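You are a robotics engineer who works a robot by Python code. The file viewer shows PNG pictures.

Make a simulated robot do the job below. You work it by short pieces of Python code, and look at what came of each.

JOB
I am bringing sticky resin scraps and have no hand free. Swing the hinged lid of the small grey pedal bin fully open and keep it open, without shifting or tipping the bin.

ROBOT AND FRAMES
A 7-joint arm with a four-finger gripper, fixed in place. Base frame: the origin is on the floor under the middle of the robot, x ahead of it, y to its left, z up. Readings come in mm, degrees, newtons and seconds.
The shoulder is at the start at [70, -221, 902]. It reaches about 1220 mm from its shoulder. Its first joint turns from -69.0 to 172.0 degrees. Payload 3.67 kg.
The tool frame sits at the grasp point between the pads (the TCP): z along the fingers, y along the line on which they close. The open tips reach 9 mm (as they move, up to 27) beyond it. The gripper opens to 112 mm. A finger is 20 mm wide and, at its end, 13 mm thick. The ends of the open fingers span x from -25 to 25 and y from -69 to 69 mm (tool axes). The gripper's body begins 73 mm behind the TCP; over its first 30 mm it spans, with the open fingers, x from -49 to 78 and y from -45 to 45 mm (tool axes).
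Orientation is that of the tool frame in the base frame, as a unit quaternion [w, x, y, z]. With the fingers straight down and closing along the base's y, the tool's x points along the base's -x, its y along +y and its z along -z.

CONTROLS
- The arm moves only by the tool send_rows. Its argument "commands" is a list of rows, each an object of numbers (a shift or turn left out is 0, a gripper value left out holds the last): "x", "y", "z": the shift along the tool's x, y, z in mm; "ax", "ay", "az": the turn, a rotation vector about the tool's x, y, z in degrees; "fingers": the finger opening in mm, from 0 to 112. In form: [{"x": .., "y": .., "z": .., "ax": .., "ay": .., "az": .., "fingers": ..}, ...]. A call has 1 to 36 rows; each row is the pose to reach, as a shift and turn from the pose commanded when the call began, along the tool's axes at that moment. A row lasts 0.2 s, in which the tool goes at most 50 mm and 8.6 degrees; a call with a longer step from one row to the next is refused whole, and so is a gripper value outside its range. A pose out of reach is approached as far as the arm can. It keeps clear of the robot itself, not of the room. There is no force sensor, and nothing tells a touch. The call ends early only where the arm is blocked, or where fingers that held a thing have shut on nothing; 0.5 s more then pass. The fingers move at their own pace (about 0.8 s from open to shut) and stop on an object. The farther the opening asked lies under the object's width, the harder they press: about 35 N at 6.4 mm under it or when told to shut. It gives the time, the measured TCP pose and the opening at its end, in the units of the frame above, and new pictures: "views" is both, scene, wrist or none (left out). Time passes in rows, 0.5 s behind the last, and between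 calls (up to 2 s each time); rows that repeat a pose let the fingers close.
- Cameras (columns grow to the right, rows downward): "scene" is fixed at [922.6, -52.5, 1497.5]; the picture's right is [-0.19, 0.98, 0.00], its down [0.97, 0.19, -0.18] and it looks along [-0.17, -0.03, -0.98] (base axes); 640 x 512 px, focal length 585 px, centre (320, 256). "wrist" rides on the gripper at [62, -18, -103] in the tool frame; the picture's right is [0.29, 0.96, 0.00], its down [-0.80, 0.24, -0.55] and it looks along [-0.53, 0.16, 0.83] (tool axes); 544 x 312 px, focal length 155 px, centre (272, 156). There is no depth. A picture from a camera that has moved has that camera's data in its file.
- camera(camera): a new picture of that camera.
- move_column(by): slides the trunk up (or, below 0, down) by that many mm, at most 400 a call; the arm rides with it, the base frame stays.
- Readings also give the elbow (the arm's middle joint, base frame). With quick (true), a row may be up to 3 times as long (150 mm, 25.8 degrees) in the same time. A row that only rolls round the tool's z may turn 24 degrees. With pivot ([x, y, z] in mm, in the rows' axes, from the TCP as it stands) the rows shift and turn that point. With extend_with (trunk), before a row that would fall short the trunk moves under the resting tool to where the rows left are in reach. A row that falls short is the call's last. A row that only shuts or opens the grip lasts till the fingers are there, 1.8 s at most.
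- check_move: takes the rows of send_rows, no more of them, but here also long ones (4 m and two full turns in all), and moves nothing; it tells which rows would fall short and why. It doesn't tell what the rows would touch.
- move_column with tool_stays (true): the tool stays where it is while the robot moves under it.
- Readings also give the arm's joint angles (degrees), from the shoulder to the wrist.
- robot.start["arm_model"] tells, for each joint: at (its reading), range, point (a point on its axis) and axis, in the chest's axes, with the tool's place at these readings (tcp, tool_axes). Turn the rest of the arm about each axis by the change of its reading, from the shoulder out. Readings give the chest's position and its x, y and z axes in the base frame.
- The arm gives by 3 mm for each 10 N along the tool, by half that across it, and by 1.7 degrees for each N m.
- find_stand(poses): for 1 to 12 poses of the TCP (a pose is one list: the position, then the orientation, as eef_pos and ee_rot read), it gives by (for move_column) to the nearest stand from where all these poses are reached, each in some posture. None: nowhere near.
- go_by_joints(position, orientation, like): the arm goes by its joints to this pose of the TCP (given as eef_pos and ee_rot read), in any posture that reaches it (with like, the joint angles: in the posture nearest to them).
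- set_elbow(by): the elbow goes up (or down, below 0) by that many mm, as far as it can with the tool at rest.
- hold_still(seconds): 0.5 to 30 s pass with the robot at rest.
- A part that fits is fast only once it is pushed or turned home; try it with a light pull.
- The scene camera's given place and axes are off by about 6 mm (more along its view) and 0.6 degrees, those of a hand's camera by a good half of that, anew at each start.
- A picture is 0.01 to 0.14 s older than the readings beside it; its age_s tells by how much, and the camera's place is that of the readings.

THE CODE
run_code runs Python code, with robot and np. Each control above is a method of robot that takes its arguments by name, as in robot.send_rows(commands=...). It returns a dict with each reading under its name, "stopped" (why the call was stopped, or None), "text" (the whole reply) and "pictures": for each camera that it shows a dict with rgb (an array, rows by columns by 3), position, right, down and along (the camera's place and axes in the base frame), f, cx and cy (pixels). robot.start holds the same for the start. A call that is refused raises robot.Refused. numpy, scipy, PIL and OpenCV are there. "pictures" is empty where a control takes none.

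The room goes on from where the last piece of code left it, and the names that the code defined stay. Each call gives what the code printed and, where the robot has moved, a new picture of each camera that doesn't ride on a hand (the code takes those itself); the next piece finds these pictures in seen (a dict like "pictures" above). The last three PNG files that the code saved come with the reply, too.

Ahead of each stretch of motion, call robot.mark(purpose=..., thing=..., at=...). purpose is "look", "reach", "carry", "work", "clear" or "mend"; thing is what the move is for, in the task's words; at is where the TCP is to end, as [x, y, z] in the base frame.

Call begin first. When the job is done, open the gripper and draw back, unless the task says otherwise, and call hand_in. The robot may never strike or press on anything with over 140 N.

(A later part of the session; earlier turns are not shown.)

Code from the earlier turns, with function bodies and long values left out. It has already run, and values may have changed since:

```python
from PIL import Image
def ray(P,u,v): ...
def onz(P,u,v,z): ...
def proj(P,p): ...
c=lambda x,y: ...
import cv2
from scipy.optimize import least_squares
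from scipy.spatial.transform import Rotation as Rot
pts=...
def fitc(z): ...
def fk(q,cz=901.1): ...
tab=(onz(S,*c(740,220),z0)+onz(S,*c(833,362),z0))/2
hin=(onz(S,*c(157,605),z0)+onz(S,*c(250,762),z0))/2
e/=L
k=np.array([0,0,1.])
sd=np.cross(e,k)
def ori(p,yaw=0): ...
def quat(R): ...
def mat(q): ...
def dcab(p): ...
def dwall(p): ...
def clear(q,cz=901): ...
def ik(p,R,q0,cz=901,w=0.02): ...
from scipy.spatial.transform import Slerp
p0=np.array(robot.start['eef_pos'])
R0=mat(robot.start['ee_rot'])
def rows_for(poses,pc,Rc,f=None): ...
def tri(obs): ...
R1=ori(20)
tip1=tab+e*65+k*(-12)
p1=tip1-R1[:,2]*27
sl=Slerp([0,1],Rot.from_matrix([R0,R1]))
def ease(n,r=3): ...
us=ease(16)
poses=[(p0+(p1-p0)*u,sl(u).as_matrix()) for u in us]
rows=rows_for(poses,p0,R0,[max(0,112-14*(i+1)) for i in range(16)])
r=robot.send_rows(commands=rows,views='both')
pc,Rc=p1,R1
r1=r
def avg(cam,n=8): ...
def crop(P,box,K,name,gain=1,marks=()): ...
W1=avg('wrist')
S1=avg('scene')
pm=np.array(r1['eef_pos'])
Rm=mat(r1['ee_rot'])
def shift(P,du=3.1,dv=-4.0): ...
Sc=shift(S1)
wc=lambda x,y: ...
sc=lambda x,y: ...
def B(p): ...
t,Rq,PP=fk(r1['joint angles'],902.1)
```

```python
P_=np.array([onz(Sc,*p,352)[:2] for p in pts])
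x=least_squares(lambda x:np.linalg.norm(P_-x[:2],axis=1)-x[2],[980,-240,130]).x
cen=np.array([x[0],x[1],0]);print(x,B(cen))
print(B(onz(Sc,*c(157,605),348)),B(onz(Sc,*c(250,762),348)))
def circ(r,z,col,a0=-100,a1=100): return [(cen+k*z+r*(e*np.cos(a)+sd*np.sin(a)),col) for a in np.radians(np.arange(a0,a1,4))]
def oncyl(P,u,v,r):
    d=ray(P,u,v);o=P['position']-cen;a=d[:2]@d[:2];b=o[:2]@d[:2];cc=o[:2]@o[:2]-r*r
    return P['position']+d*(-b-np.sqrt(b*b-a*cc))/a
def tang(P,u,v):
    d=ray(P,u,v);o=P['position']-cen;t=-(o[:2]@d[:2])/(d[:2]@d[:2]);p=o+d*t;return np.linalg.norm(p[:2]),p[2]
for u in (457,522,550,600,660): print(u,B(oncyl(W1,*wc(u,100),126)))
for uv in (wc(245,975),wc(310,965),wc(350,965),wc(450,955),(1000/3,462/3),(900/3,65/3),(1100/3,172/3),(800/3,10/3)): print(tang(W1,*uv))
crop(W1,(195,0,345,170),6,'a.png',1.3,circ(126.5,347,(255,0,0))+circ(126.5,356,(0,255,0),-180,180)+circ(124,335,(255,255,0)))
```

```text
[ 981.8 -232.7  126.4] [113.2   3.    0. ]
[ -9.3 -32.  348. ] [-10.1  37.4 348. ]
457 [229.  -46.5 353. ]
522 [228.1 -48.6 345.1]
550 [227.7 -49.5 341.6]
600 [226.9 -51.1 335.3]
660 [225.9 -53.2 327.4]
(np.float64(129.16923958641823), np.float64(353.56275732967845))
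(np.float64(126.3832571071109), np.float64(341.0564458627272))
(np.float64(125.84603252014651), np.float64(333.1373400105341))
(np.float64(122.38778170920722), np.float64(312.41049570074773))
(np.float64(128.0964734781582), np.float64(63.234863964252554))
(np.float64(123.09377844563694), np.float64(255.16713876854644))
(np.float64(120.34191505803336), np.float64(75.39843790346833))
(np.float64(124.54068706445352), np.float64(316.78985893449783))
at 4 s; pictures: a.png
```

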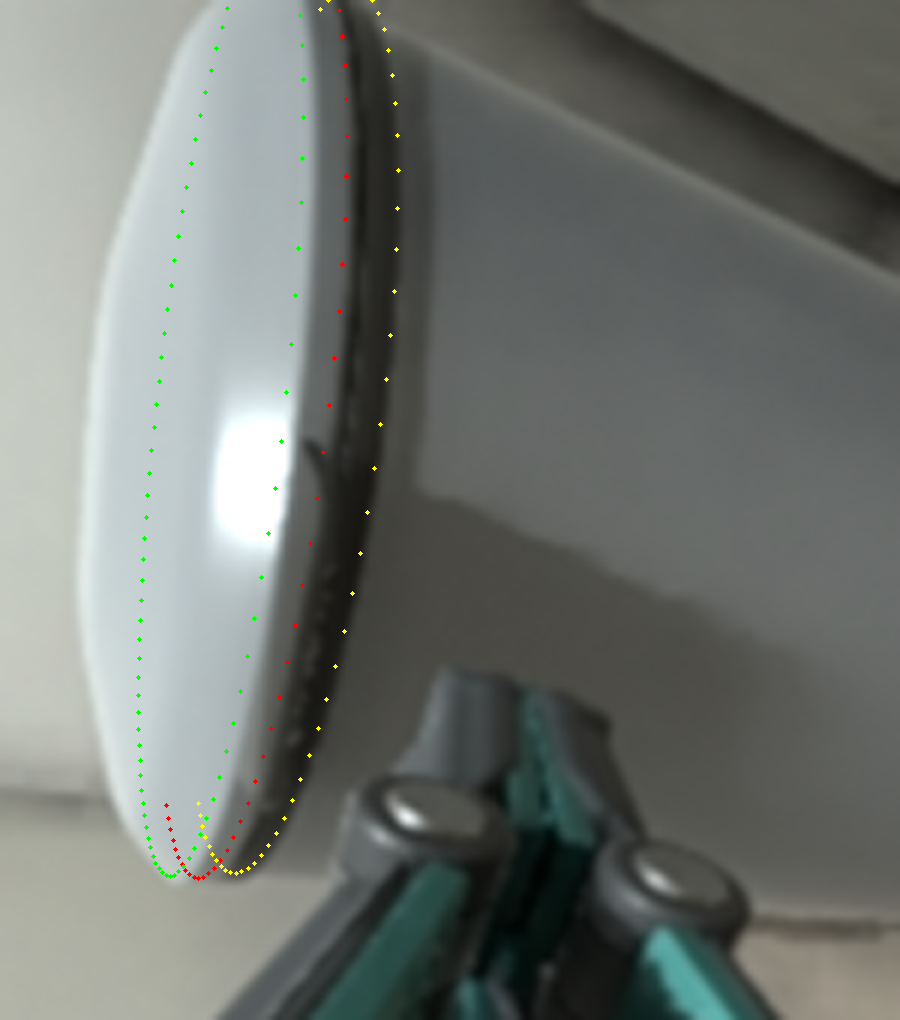

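```python
def Pb(a,b,z): p=hin+e*a+sd*b; return np.array([p[0],p[1],z])
TE=np.array([0,-9.5,27.3])   # upper edge of the fingertips, tool frame
def tcp_for(edge,R): return edge-R@TE
e0=pc+Rc@TE; e1=Pb(244,3.5,338); print(B(e0))
poses=[]
for u in ease(6,2):
    v=min(1,u*1.4); ed=e0+(e1-e0)*u; ed[2]=e0[2]+(e1[2]-e0[2])*v
    R=ori(20-8*u); poses.append((tcp_for(ed,R),R))
def go(poses,f=None,views='both'):
    global pc,Rc
    r=robot.send_rows(commands=rows_for(poses,pc,Rc,f),views=views)
    pc,Rc=poses[-1]
    print(r['stopped'],np.array(r['eef_pos'])-pc,r['joint angles'],clear(r['joint angles'],r['chest position'][2]),B(np.array(r['eef_pos'])+mat(r['ee_rot'])@TE))
    return r
robot.mark(purpose='reach',thing='lid of the small grey pedal bin',at=[float(v) for v in poses[-1][0]])
r2=go(poses)
W2=avg('wrist');S2=avg('scene')
crop(W2,(170,0,400,230),5,'a.png',1.3)
crop(S2,(240,280,340,370),10,'b.png',1.6)
```

```text
[326.9   0.  348.8]
None [ 1.  -0.7  0.9] [84.2, -10.0, 16.0, 68.5, 54.8, 82.7, -112.9] [155.4 147.5 152.3 185.3] [242.8   3.7 339. ]
at 5 s; pictures: scene, a.png, b.png
```

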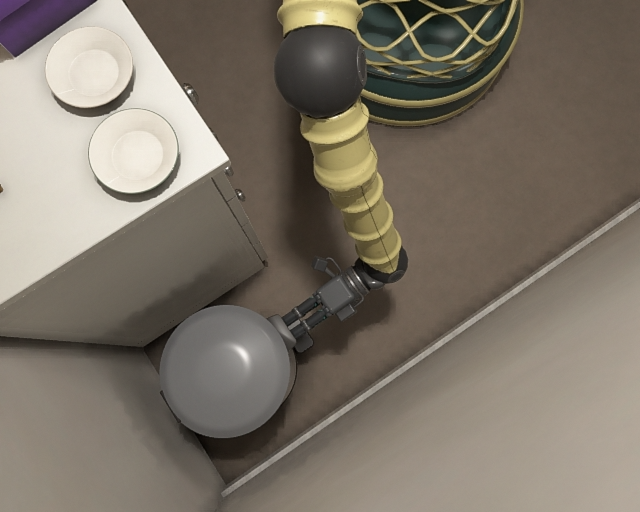

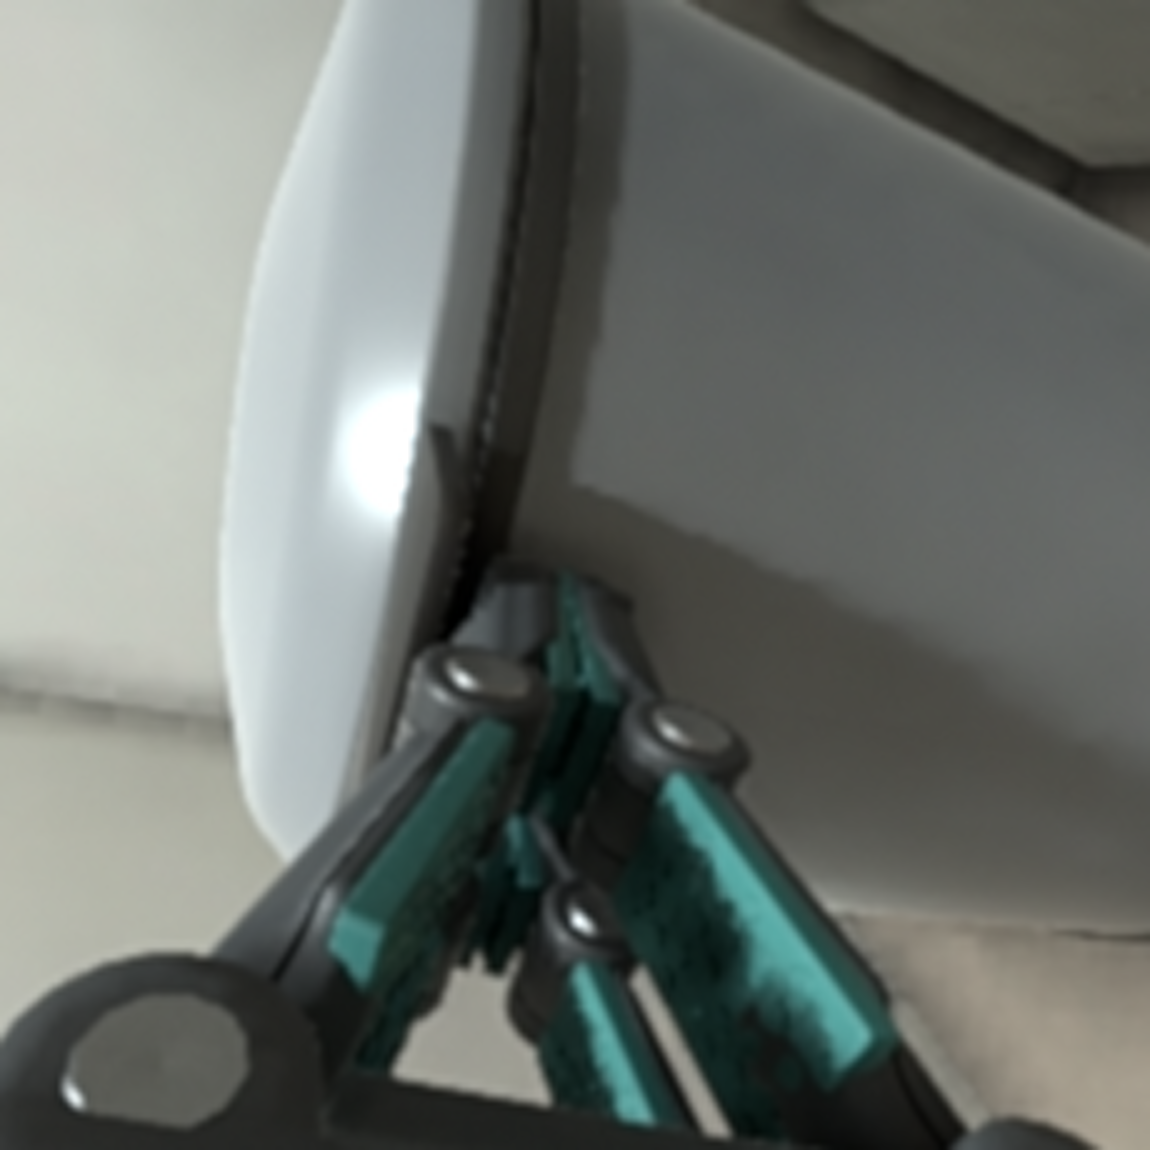

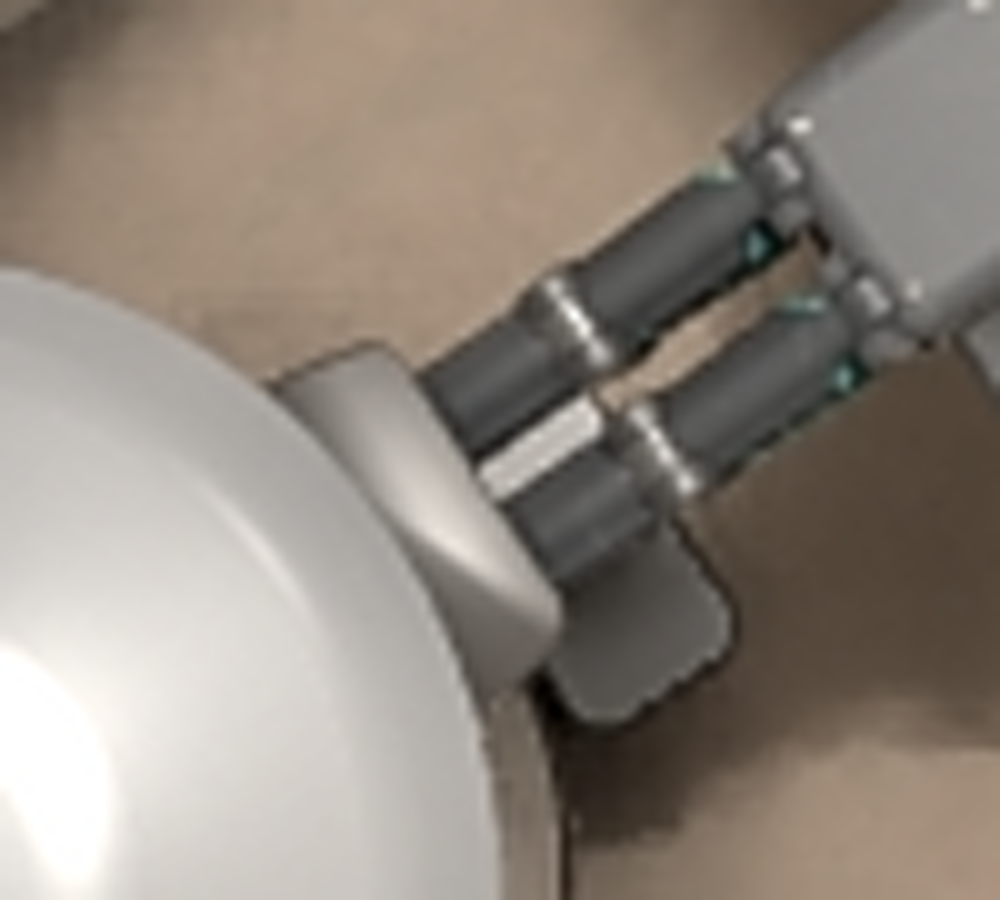

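```python
HE,HZ=-9.7,345.
def arc(a,r=251.5):
    R=ori(12+max(a,0)*0.24); ar=np.radians(a)
    return tcp_for(Pb(HE+r*np.cos(ar),3.5,HZ+r*np.sin(ar)),R),R
As=-1.6+56.6*ease(16,4)
poses=[arc(a,253.7-2.7*np.clip(a/20,0,1)) for a in As]
q=np.array(r2['joint angles'])
for a in range(0,111,10):
    q=ik(*arc(a),q);print(a,q,clear(q))
print(robot.check_move(commands=rows_for(poses+[arc(a) for a in range(60,106,5)],pc,Rc))['text'])
robot.mark(purpose='work',thing='lid of the small grey pedal bin',at=[float(v) for v in poses[-1][0]])
r3=go(poses)
W3=avg('wrist');S3=avg('scene')
crop(W3,(0,0,544,312),3,'a.png',1.2)
crop(S3,(120,270,340,480),5,'b.png',1.5)
```

```text
0 [  84.9   -9.8   16.1   69.5   54.7   82.7 -112.5] [154.4 145.6 150.5 184.3]
10 [  90.8   -8.4   18.    75.7   55.7   81.4 -113. ] [160.8 133.3 139.5 184.3]
20 [  96.    -6.5   19.5   80.3   56.5   79.4 -114.4] [180.4 122.6 124.3 184.3]
30 [ 100.6   -4.2   20.7   83.2   57.4   76.6 -116.8] [205.3 114.7 113.7 184.3]
40 [ 104.4   -1.6   21.5   84.6   58.3   73.2 -120.1] [229.3 118.9 103.9 184.3]
50 [ 107.3    1.1   22.    84.4   59.3   69.5 -124.3] [248.3 131.2  91.8 184.3]
60 [ 109.2    3.8   22.3   82.6   60.7   65.4 -129.2] [259.  145.4  83.3 184.2]
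70 [ 110.     6.4   22.6   79.4   62.6   61.4 -134.9] [260.2 156.3  83.5 184.3]
80 [ 109.6    8.7   23.1   74.7   65.1   57.4 -141.5] [252.7 161.1  85.4 184.5]
90 [ 108.    10.7   24.    68.5   68.4   53.7 -148.9] [236.5 156.5  83.6 184.7]
100 [ 105.1   12.3   25.7   60.7   72.5   50.4 -157.4] [210.5 141.6  76.1 184.8]
110 [ 100.7   13.3   28.4   51.    77.5   47.9 -167.5] [174.1 115.5  61.7 185. ]
every row is in reach
None [-0.3 -2.1  1.2] [108.5, 2.6, 22.3, 83.8, 59.8, 67.4, -126.5] [257.2 140.6  87.8 184.3] [133.    1.9 551.7]
at 9 s; pictures: scene, a.png, b.png
```

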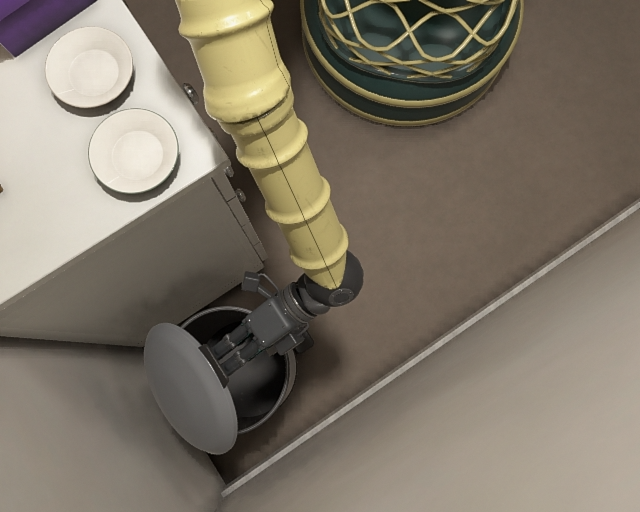

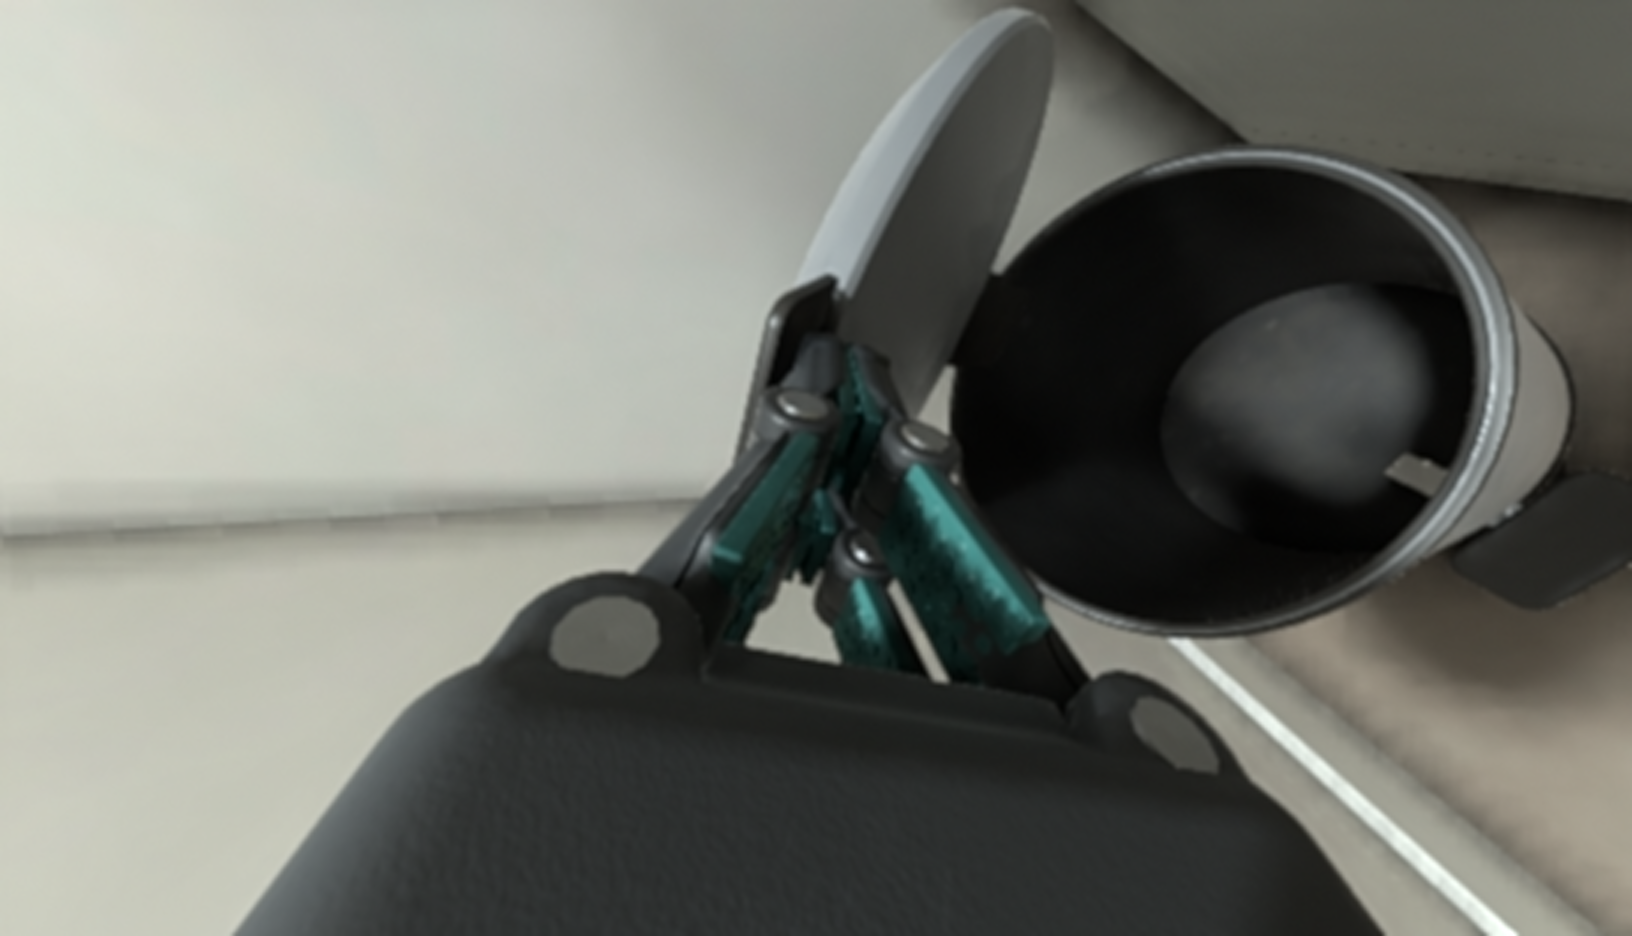

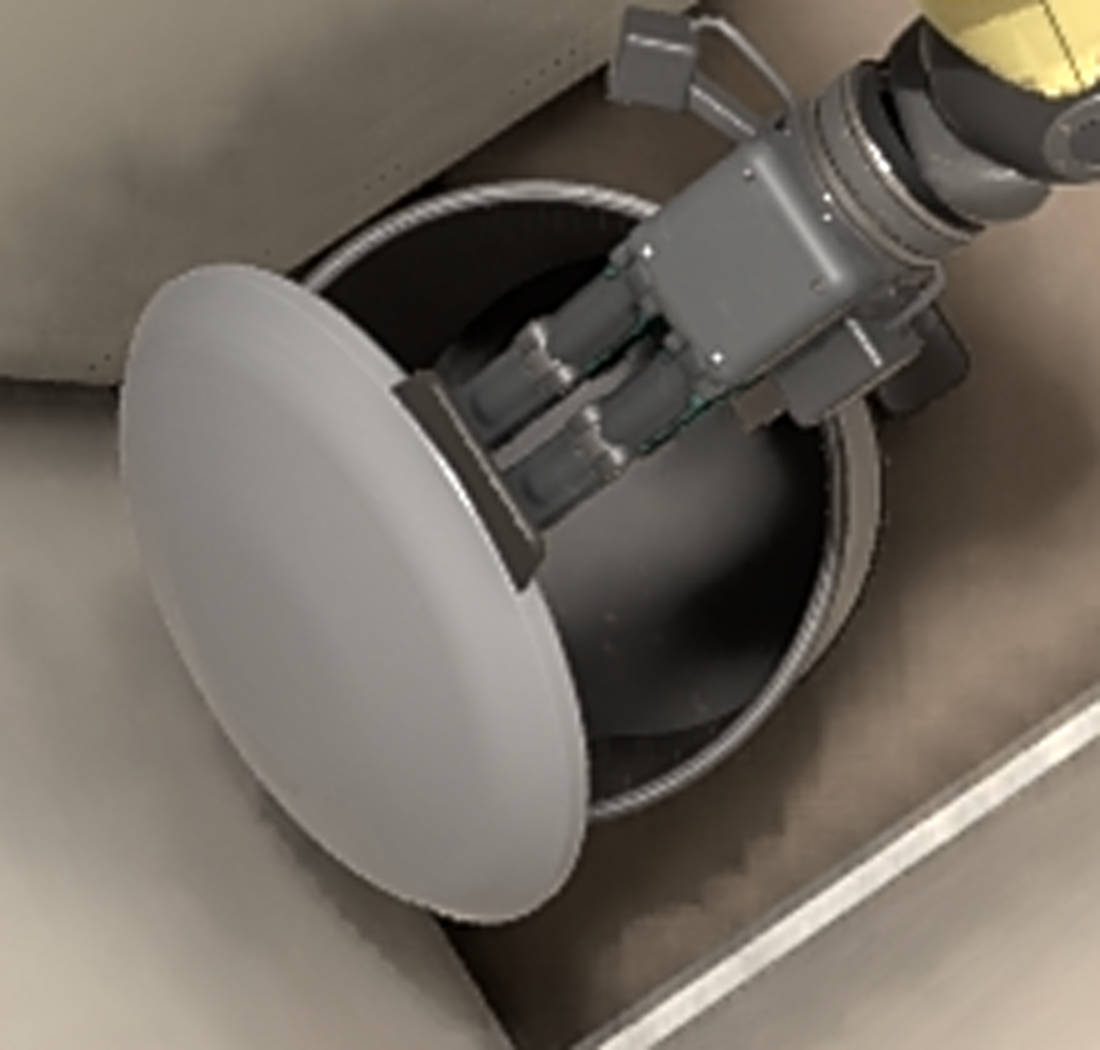

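```python
from scipy.ndimage import map_coordinates,gaussian_filter
def gray(P): return gaussian_filter(P['rgb'].astype(float).mean(2),0.6)
def prof(P,angs,rs=np.arange(114,132,0.5),z=343,off=(0,0)):
    pp=np.array([[proj(Sc,cen+k*z+e*off[0]+sd*off[1]+r*(e*np.cos(a)+sd*np.sin(a))) for r in rs] for a in np.radians(angs)])
    v=map_coordinates(gray(P),[pp[...,1]-.5,pp[...,0]-.5],order=3); v=v-v.mean(1,keepdims=True); return v/np.linalg.norm(v,axis=1,keepdims=True)
angs=list(range(36,105,4))+list(range(-84,-44,4))
ref=prof(S3,angs)
def binmove(P):
    return least_squares(lambda o:(prof(P,angs,off=o)-ref).ravel(),[0.1,0.1],diff_step=None,loss='soft_l1',f_scale=.03).x
print(binmove(avg('scene',3)))
a=[cv2.resize(np.clip(P['rgb'][325:385,280:325]*2.2,0,255).astype(np.uint8),None,fx=12,fy=12,interpolation=cv2.INTER_CUBIC) for P in (S1,S2,S3)]
Image.fromarray(np.hstack(a)).save('a.png')
print(tri([(Sc,120+972/5,270+370/5),(W1,1165/3,487/3)]))
print(B(tri([(Sc,120+895/5,270+422/5),(W3,1445/3,562/3)])[0]),B(tri([(Sc,120+975/5,270+372/5),(W3,1530/3,615/3)])[0]))
print(B(tri([(Sc,120+432/5,270+370/5),(W3,775/3,300/3)])[0]))
crop(W3,(230,70,350,170),10,'b.png',2)
for uv in ((1000/3,272/3),(950/3,365/3)):
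    d=ray(W3,*uv); o=B(W3['position']); db=np.array([d@e,d@sd,d[2]]); print(o+db*(HE-o[0])/db[0])
```

```text
[ 0. -0.]
(array([893.8, -77. ,  23.9]), [array([1.3, 0.4]), array([-0. , -1.5])])
[240.1  48.9  40.3] [285.6  50.7  49.2]
[142.9 -29.5 568.7]
[ -9.7 -30.2 335.7]
[ -9.7  42.1 340.7]
at 9 s; pictures: a.png, b.png
```

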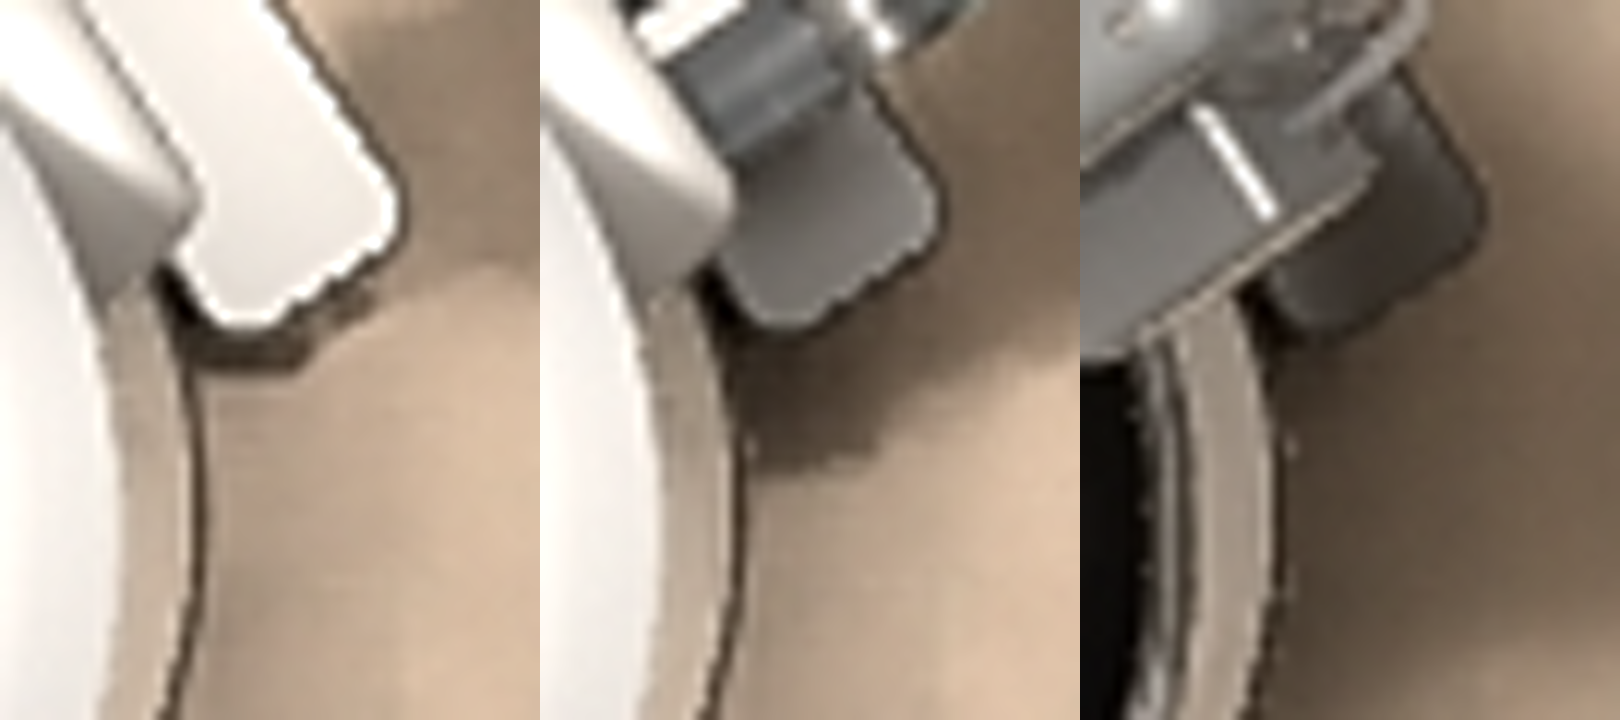

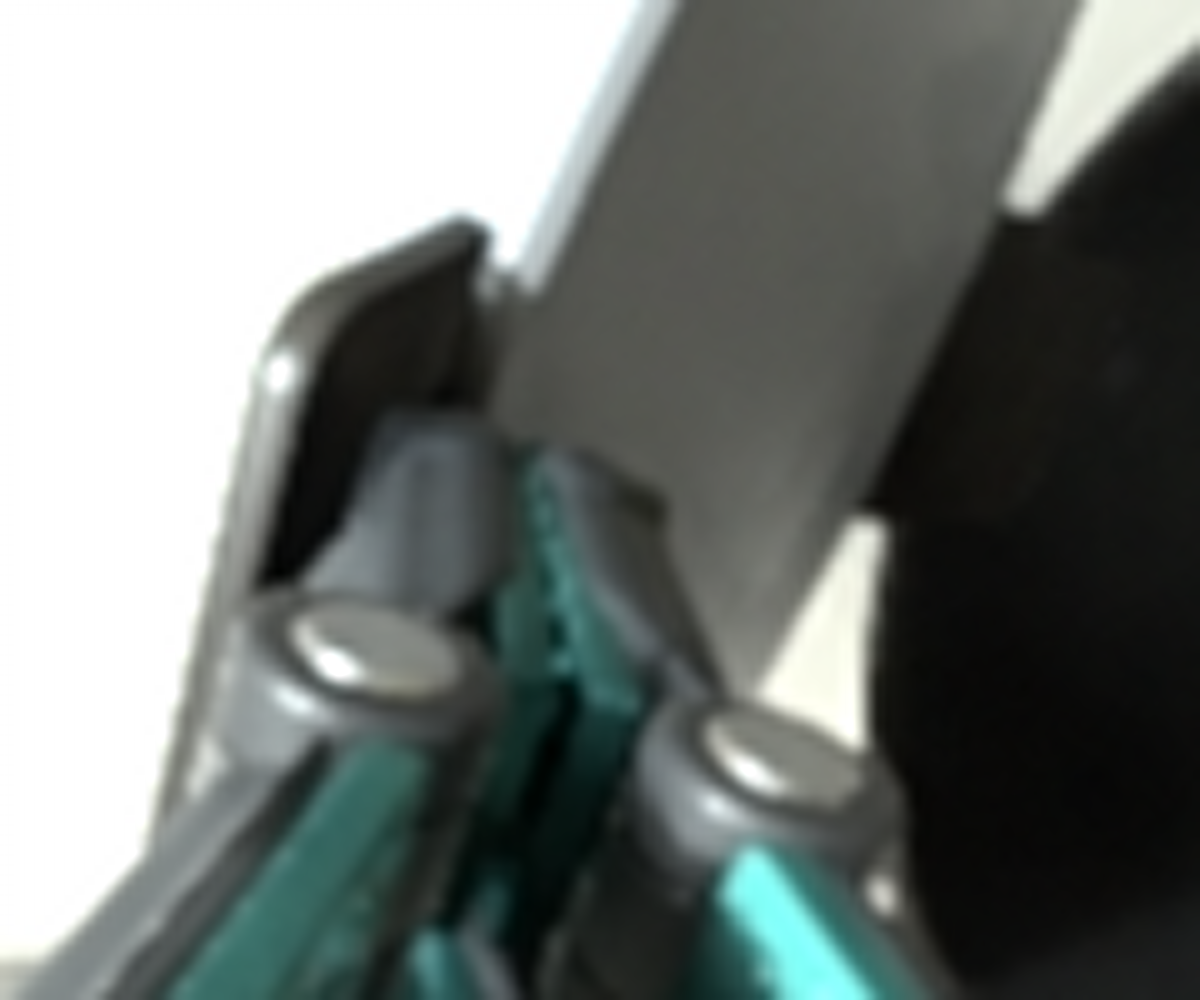

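```python
def binmove(P):
    g=[(np.abs(prof(P,angs,off=(a,0))-ref).sum(),a) for a in np.arange(-14,4,1.)]
    a0=min(g)[1]
    return least_squares(lambda o:(prof(P,angs,off=o)-ref).ravel(),[a0+.05,0.05],loss='soft_l1',f_scale=.03).x
robot.mark(purpose='work',thing='lid of the small grey pedal bin',at=[float(v) for v in arc(82,250.5)[0]])
log={}
cur=55
for a in (70,74,78,82):
    n=6 if a==70 else 2
    r=go([arc(cur+(a-cur)*u,250.5) for u in ease(n,2)],views='none');cur=a
    Sx,Wx=avg('scene',4),avg('wrist',4);log[a]=(r,Sx,Wx)
    bm=binmove(Sx);print(a,'bin',bm)
    if np.linalg.norm(bm)>0.9 or r['stopped']: break
crop(Wx,(0,0,544,312),3,'a.png',1.2)
crop(Sx,(100,270,340,490),5,'b.png',1.5)
```

```text
None [1.9 0.8 1.8] [110.0, 6.1, 22.5, 79.1, 63.0, 61.3, -134.9] [262.  158.1  86.3 186.7] [ 75.2   5.3 582.2]
70 bin [ 0.2 -0. ]
None [1.  0.  1.3] [110.0, 7.0, 22.4, 77.5, 63.9, 59.8, -137.2] [260.2 160.5  86.4 185.1] [ 58.6   4.2 587.2]
74 bin [-0.3  0.1]
None [ 1.  -0.9  0.8] [109.8, 7.9, 22.5, 75.5, 64.8, 57.7, -139.9] [256.9 162.2  87.1 185.3] [ 41.    3.7 590.8]
78 bin [0.2 0. ]
None [-0.2  0.8 -1.3] [109.4, 8.8, 22.7, 73.5, 66.0, 56.2, -142.5] [252.1 161.9  86.3 184.4] [ 25.9   4.  591.8]
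82 bin [0.2 0.1]
at 13 s; pictures: scene, a.png, b.png
```

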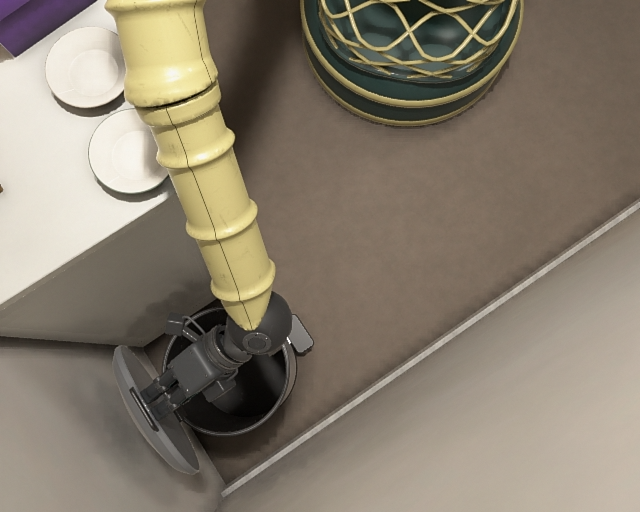

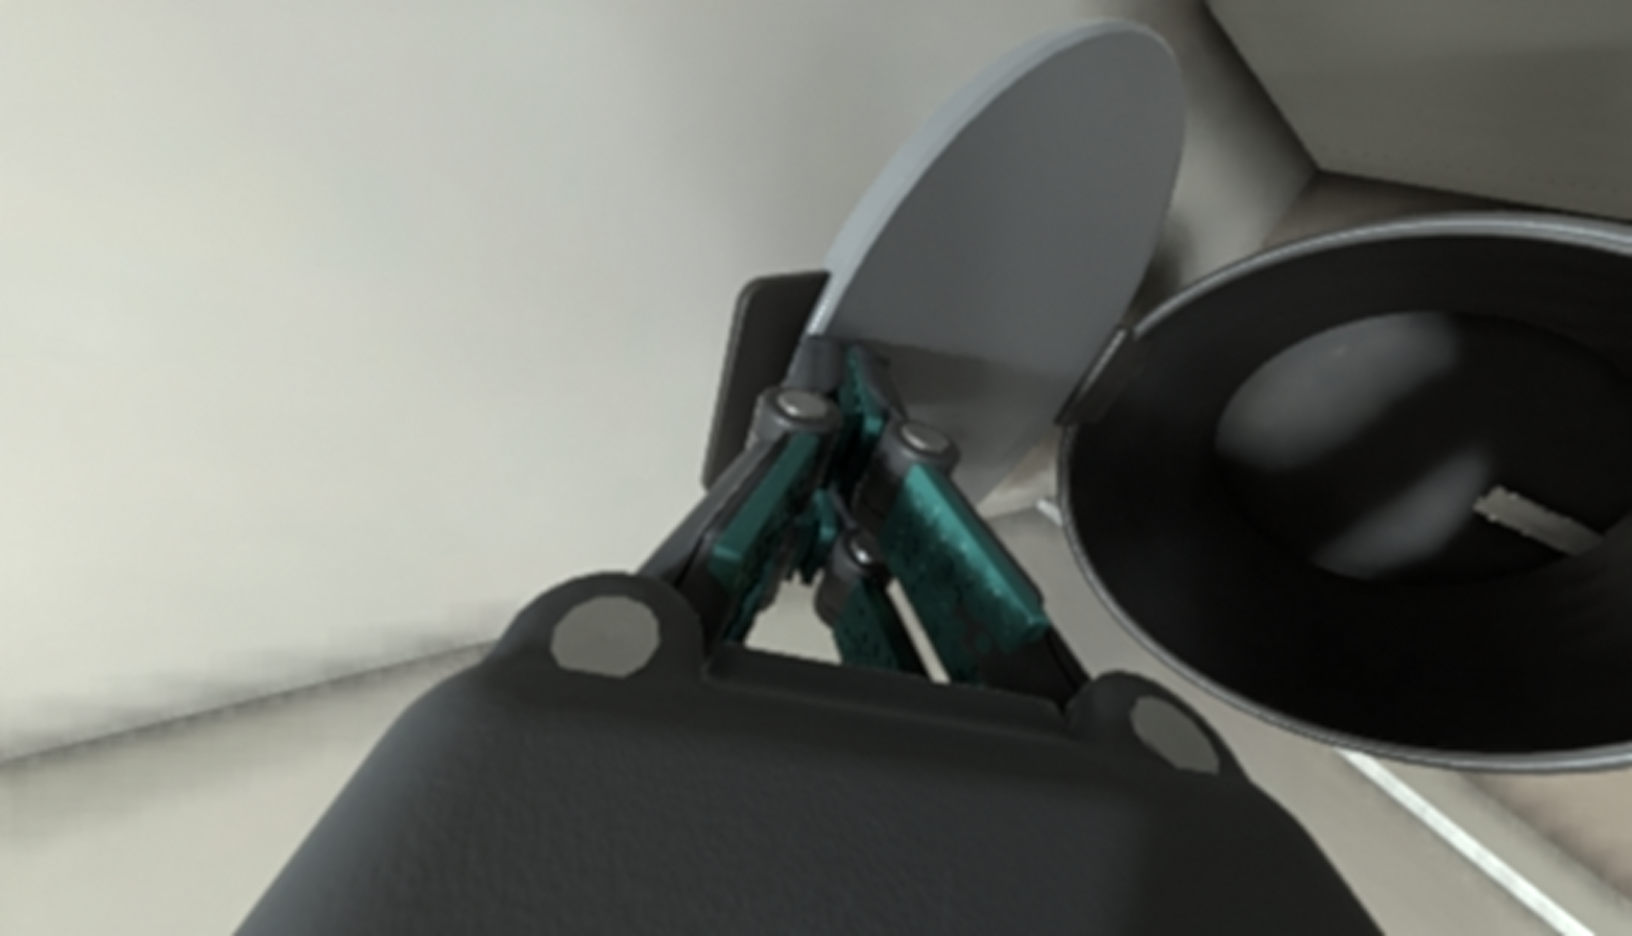

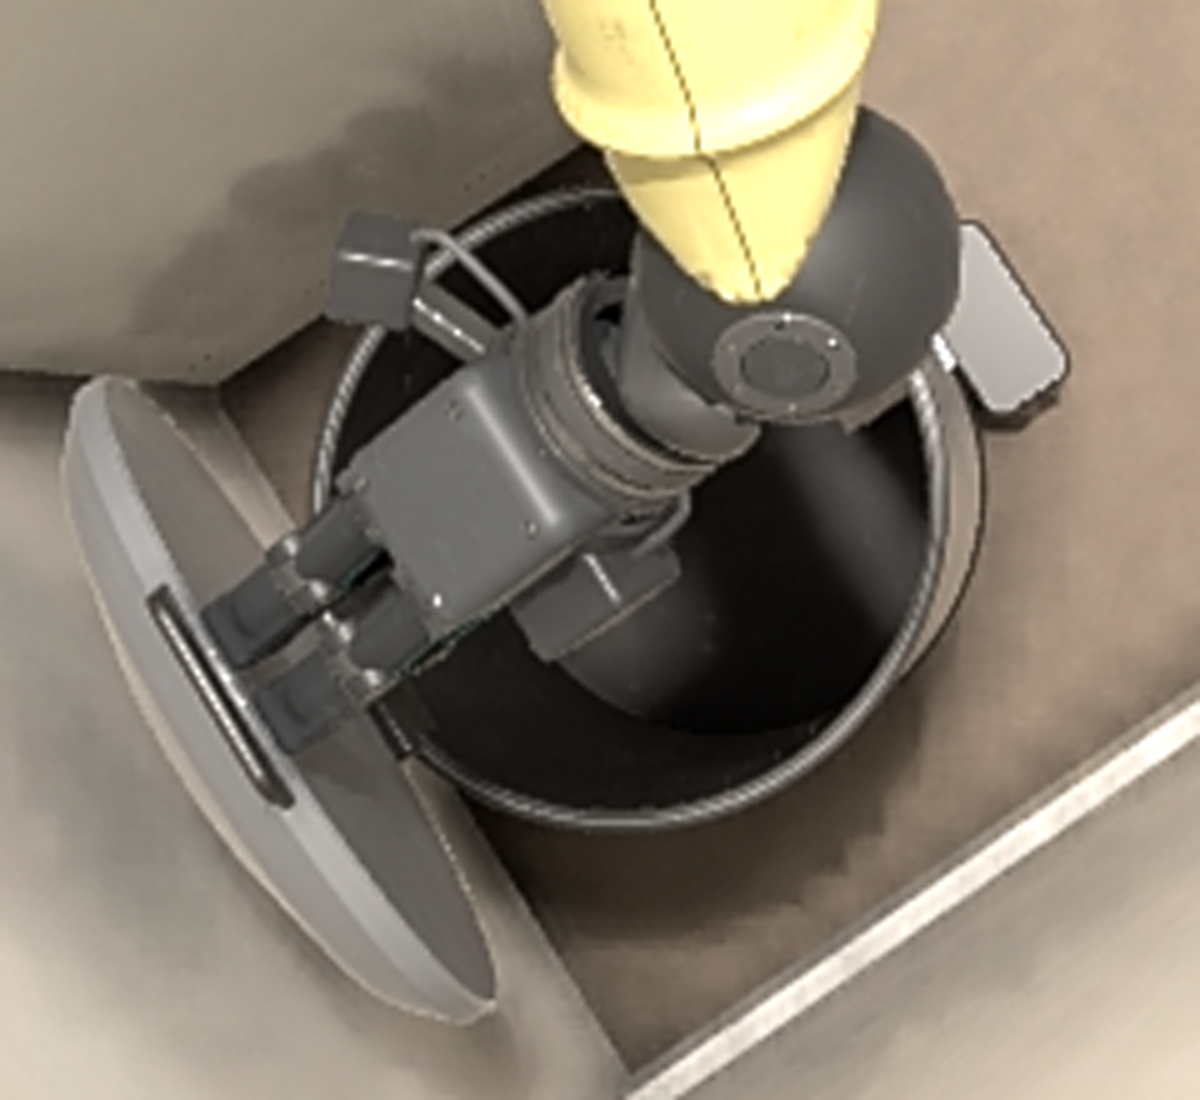

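```python
angs=list(range(24,150,4)); ref=prof(Sx,angs)
def tabedge(Wx):
    g=gray(Wx); col=g[60:140,256]; row=g[115,200:300]
    th=(g[70,235]+g[110,255])/2
    return 60+np.argmax(col<110),200+np.argmax(row<110)
print([tabedge(log[a][2]) for a in log])
robot.mark(purpose='work',thing='lid of the small grey pedal bin',at=[float(v) for v in arc(91,250.5)[0]])
for a in (85,88,91):
    t0=tabedge(Wx)
    r=go([arc(cur+(a-cur)*u,250.5) for u in (.5,1)],views='none');cur=a
    Sx,Wx=avg('scene',4),avg('wrist',4);log[a]=(r,Sx,Wx)
    bm=binmove(Sx);t1=tabedge(Wx);print(a,'bin',bm,t1)
    if np.linalg.norm(bm)>0.9 or r['stopped'] or abs(t1[0]-t0[0])>2: break
crop(Wx,(0,0,544,312),3,'a.png',1.2)
crop(Sx,(80,270,340,500),5,'b.png',1.5)
```

```text
[(np.int64(95), np.int64(249)), (np.int64(93), np.int64(246)), (np.int64(92), np.int64(244)), (np.int64(92), np.int64(242))]
None [ 1.3 -0.9  1. ] [108.8, 9.8, 23.6, 71.7, 66.4, 55.5, -145.0] [245.6 159.7  84.8 184.6] [ 10.5   3.8 595.6]
85 bin [-0.2 -0. ] (np.int64(92), np.int64(243))
None [ 0.8 -0.1  1.1] [108.3, 10.4, 23.9, 69.7, 67.8, 54.2, -147.5] [240.6 158.4  84.6 184.8] [ -1.6   4.  596.3]
88 bin [-0.2 -0. ] (np.int64(91), np.int64(242))
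None [0.9 0.4 1.3] [107.7, 10.8, 24.1, 67.8, 68.5, 53.2, -149.2] [235.1 155.8  83.6 185.1] [-14.5   4.4 596.8]
91 bin [-0.2 -0. ] (np.int64(89), np.int64(242))
at 16 s; pictures: scene, a.png, b.png
```

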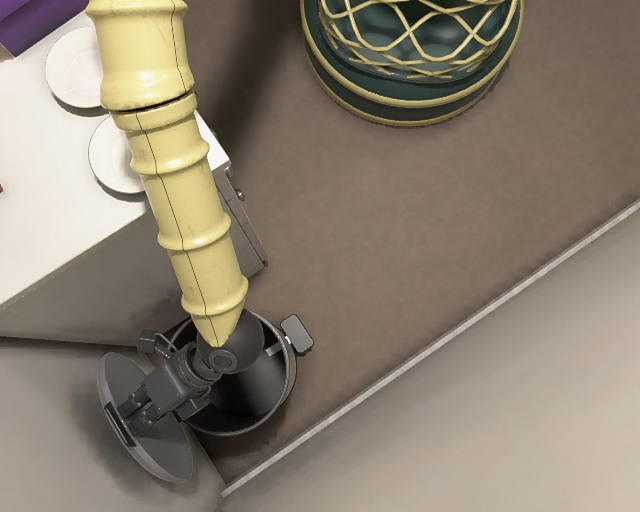

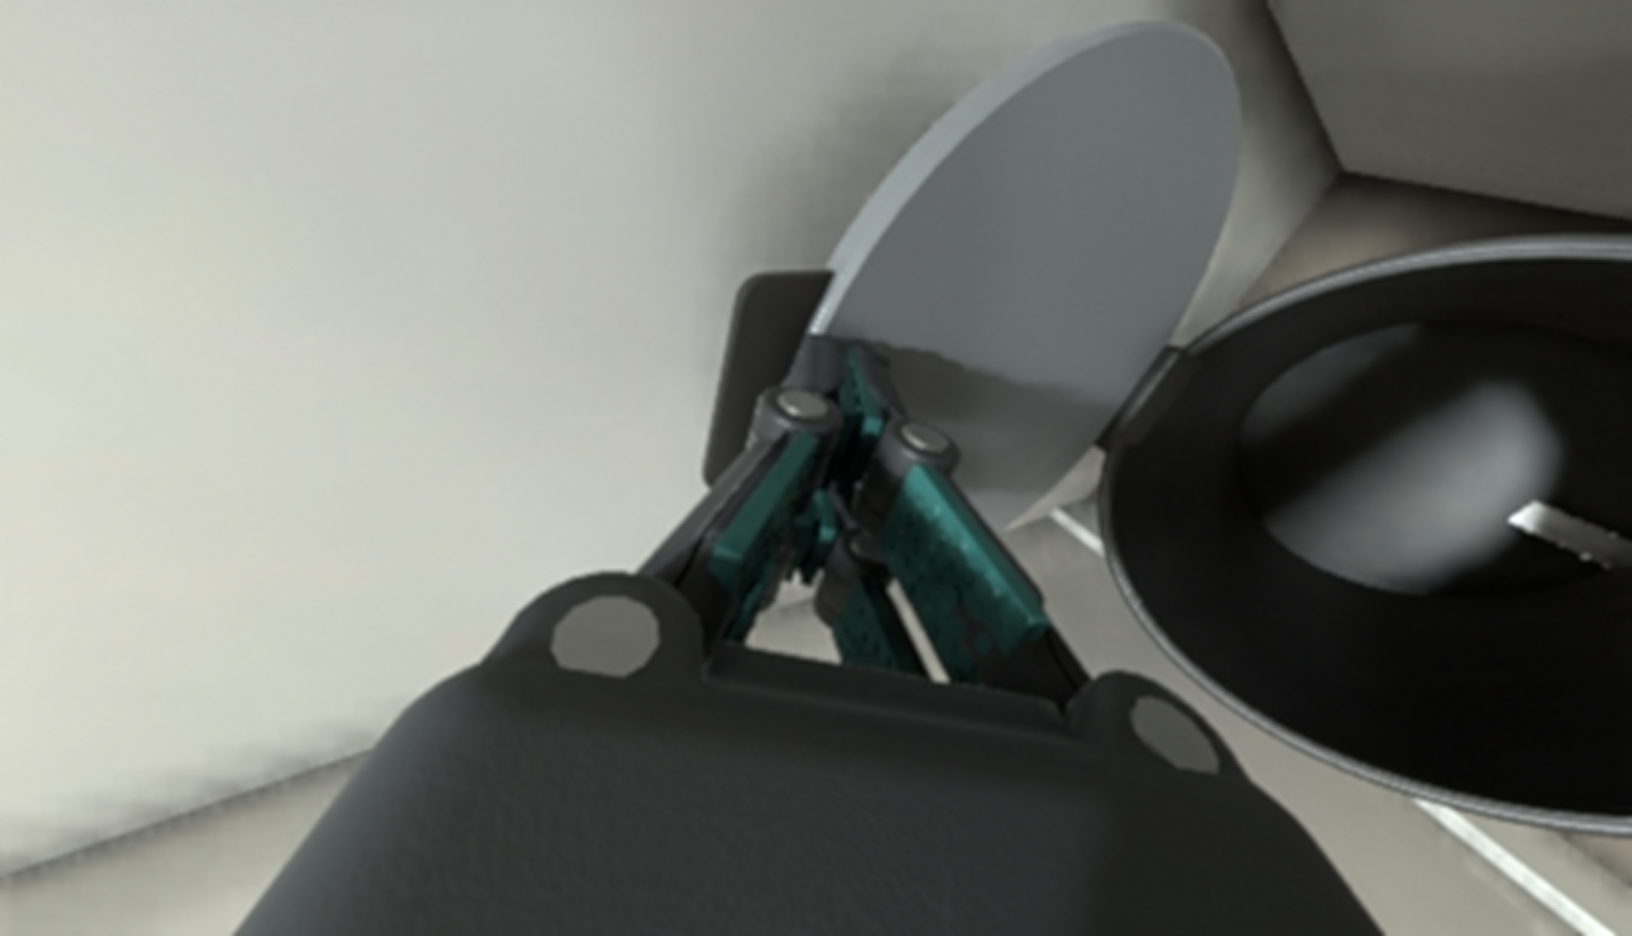

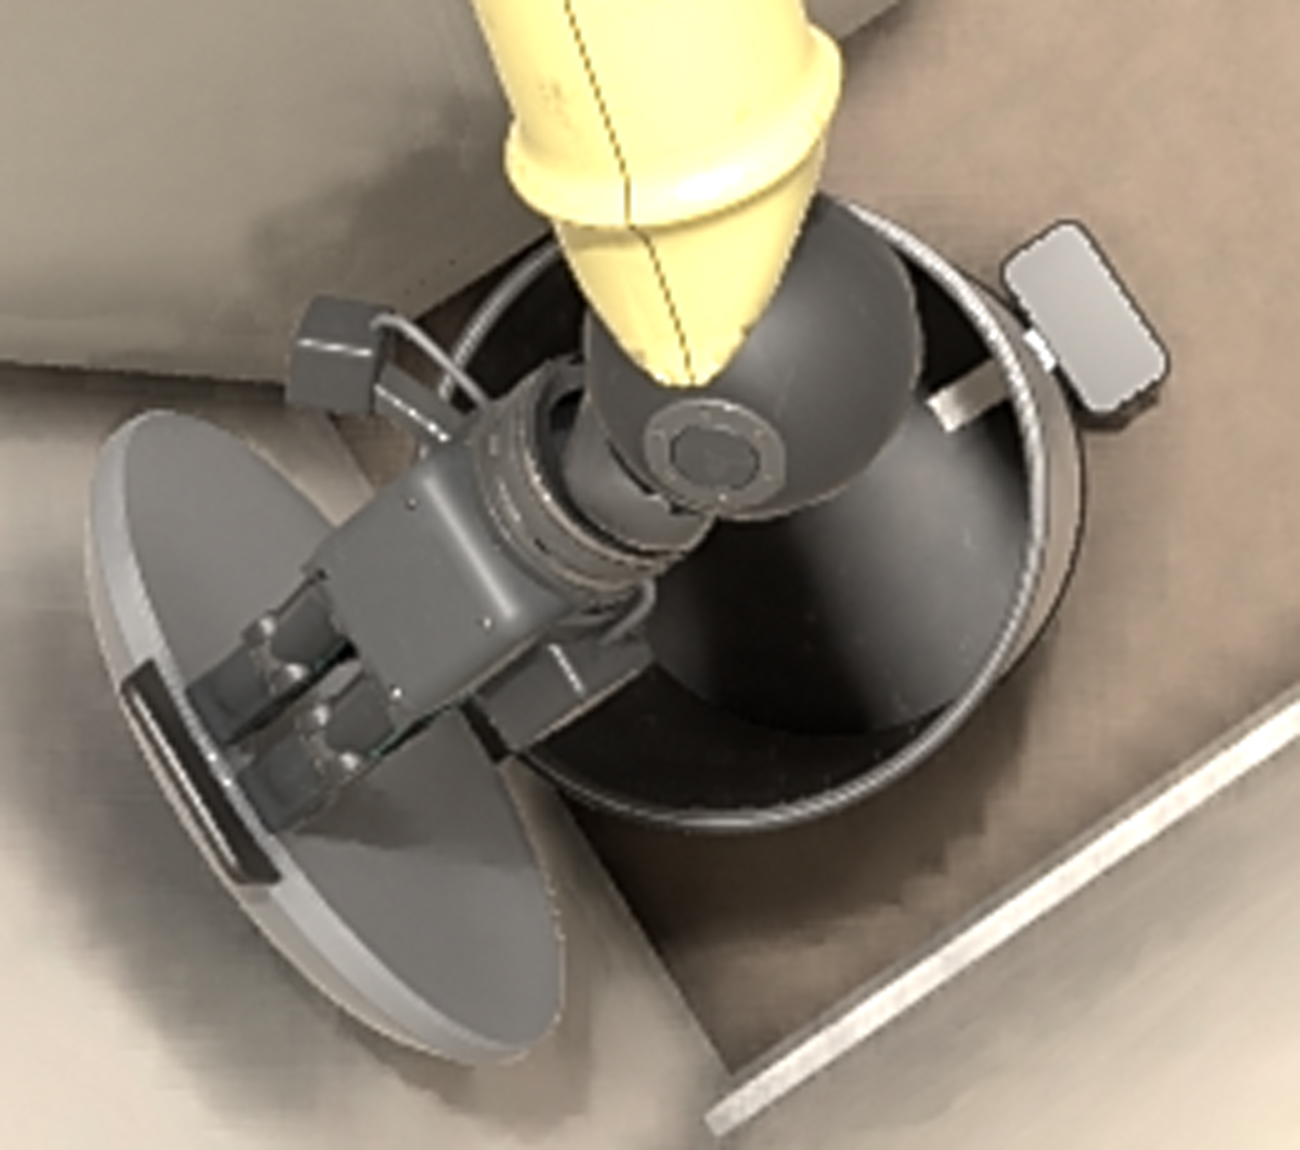

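```python
angs=list(range(-8,150,4)); ref=prof(Sx,angs)
def tabedge(Wx):
    g=gray(Wx); return 70+int(np.argmin(np.diff(g[70:110,258]))),220+int(np.argmin(np.diff(g[115,220:260])))
print([tabedge(log[a][2]) for a in log])
robot.mark(purpose='work',thing='lid of the small grey pedal bin',at=[float(v) for v in arc(97,250.5)[0]])
for a in (93,95,97):
    t0=tabedge(Wx)
    r=go([arc(cur+(a-cur)*u,250.5) for u in (.5,1)],views='none');cur=a
    Sx,Wx=avg('scene',4),avg('wrist',4);log[a]=(r,Sx,Wx)
    bm=binmove(Sx);t1=tabedge(Wx);print(a,'bin',bm,t1)
    if np.linalg.norm(bm)>0.7 or r['stopped'] or abs(t1[0]-t0[0])>1: break
crop(Wx,(0,0,544,312),3,'a.png',1.2)
crop(Sx,(70,270,340,510),5,'b.png',1.5)
```

```text
[(93, 248), (92, 245), (91, 243), (91, 241), (91, 242), (91, 241), (90, 241)]
None [-1.5 -0.5 -0.5] [107.1, 11.0, 24.2, 66.2, 69.5, 52.7, -151.2] [229.9 152.5  82.1 185.6] [-22.1   2.  594.7]
93 bin [ 0. -0.] (89, 240)
None [-0.6  1.8  0.8] [106.8, 11.3, 24.5, 65.1, 70.1, 52.0, -152.3] [227.  151.8  82.1 185.7] [-29.8   4.4 595.4]
95 bin [-1.6 -1. ] (90, 242)
at 18 s; pictures: scene, a.png, b.png
```

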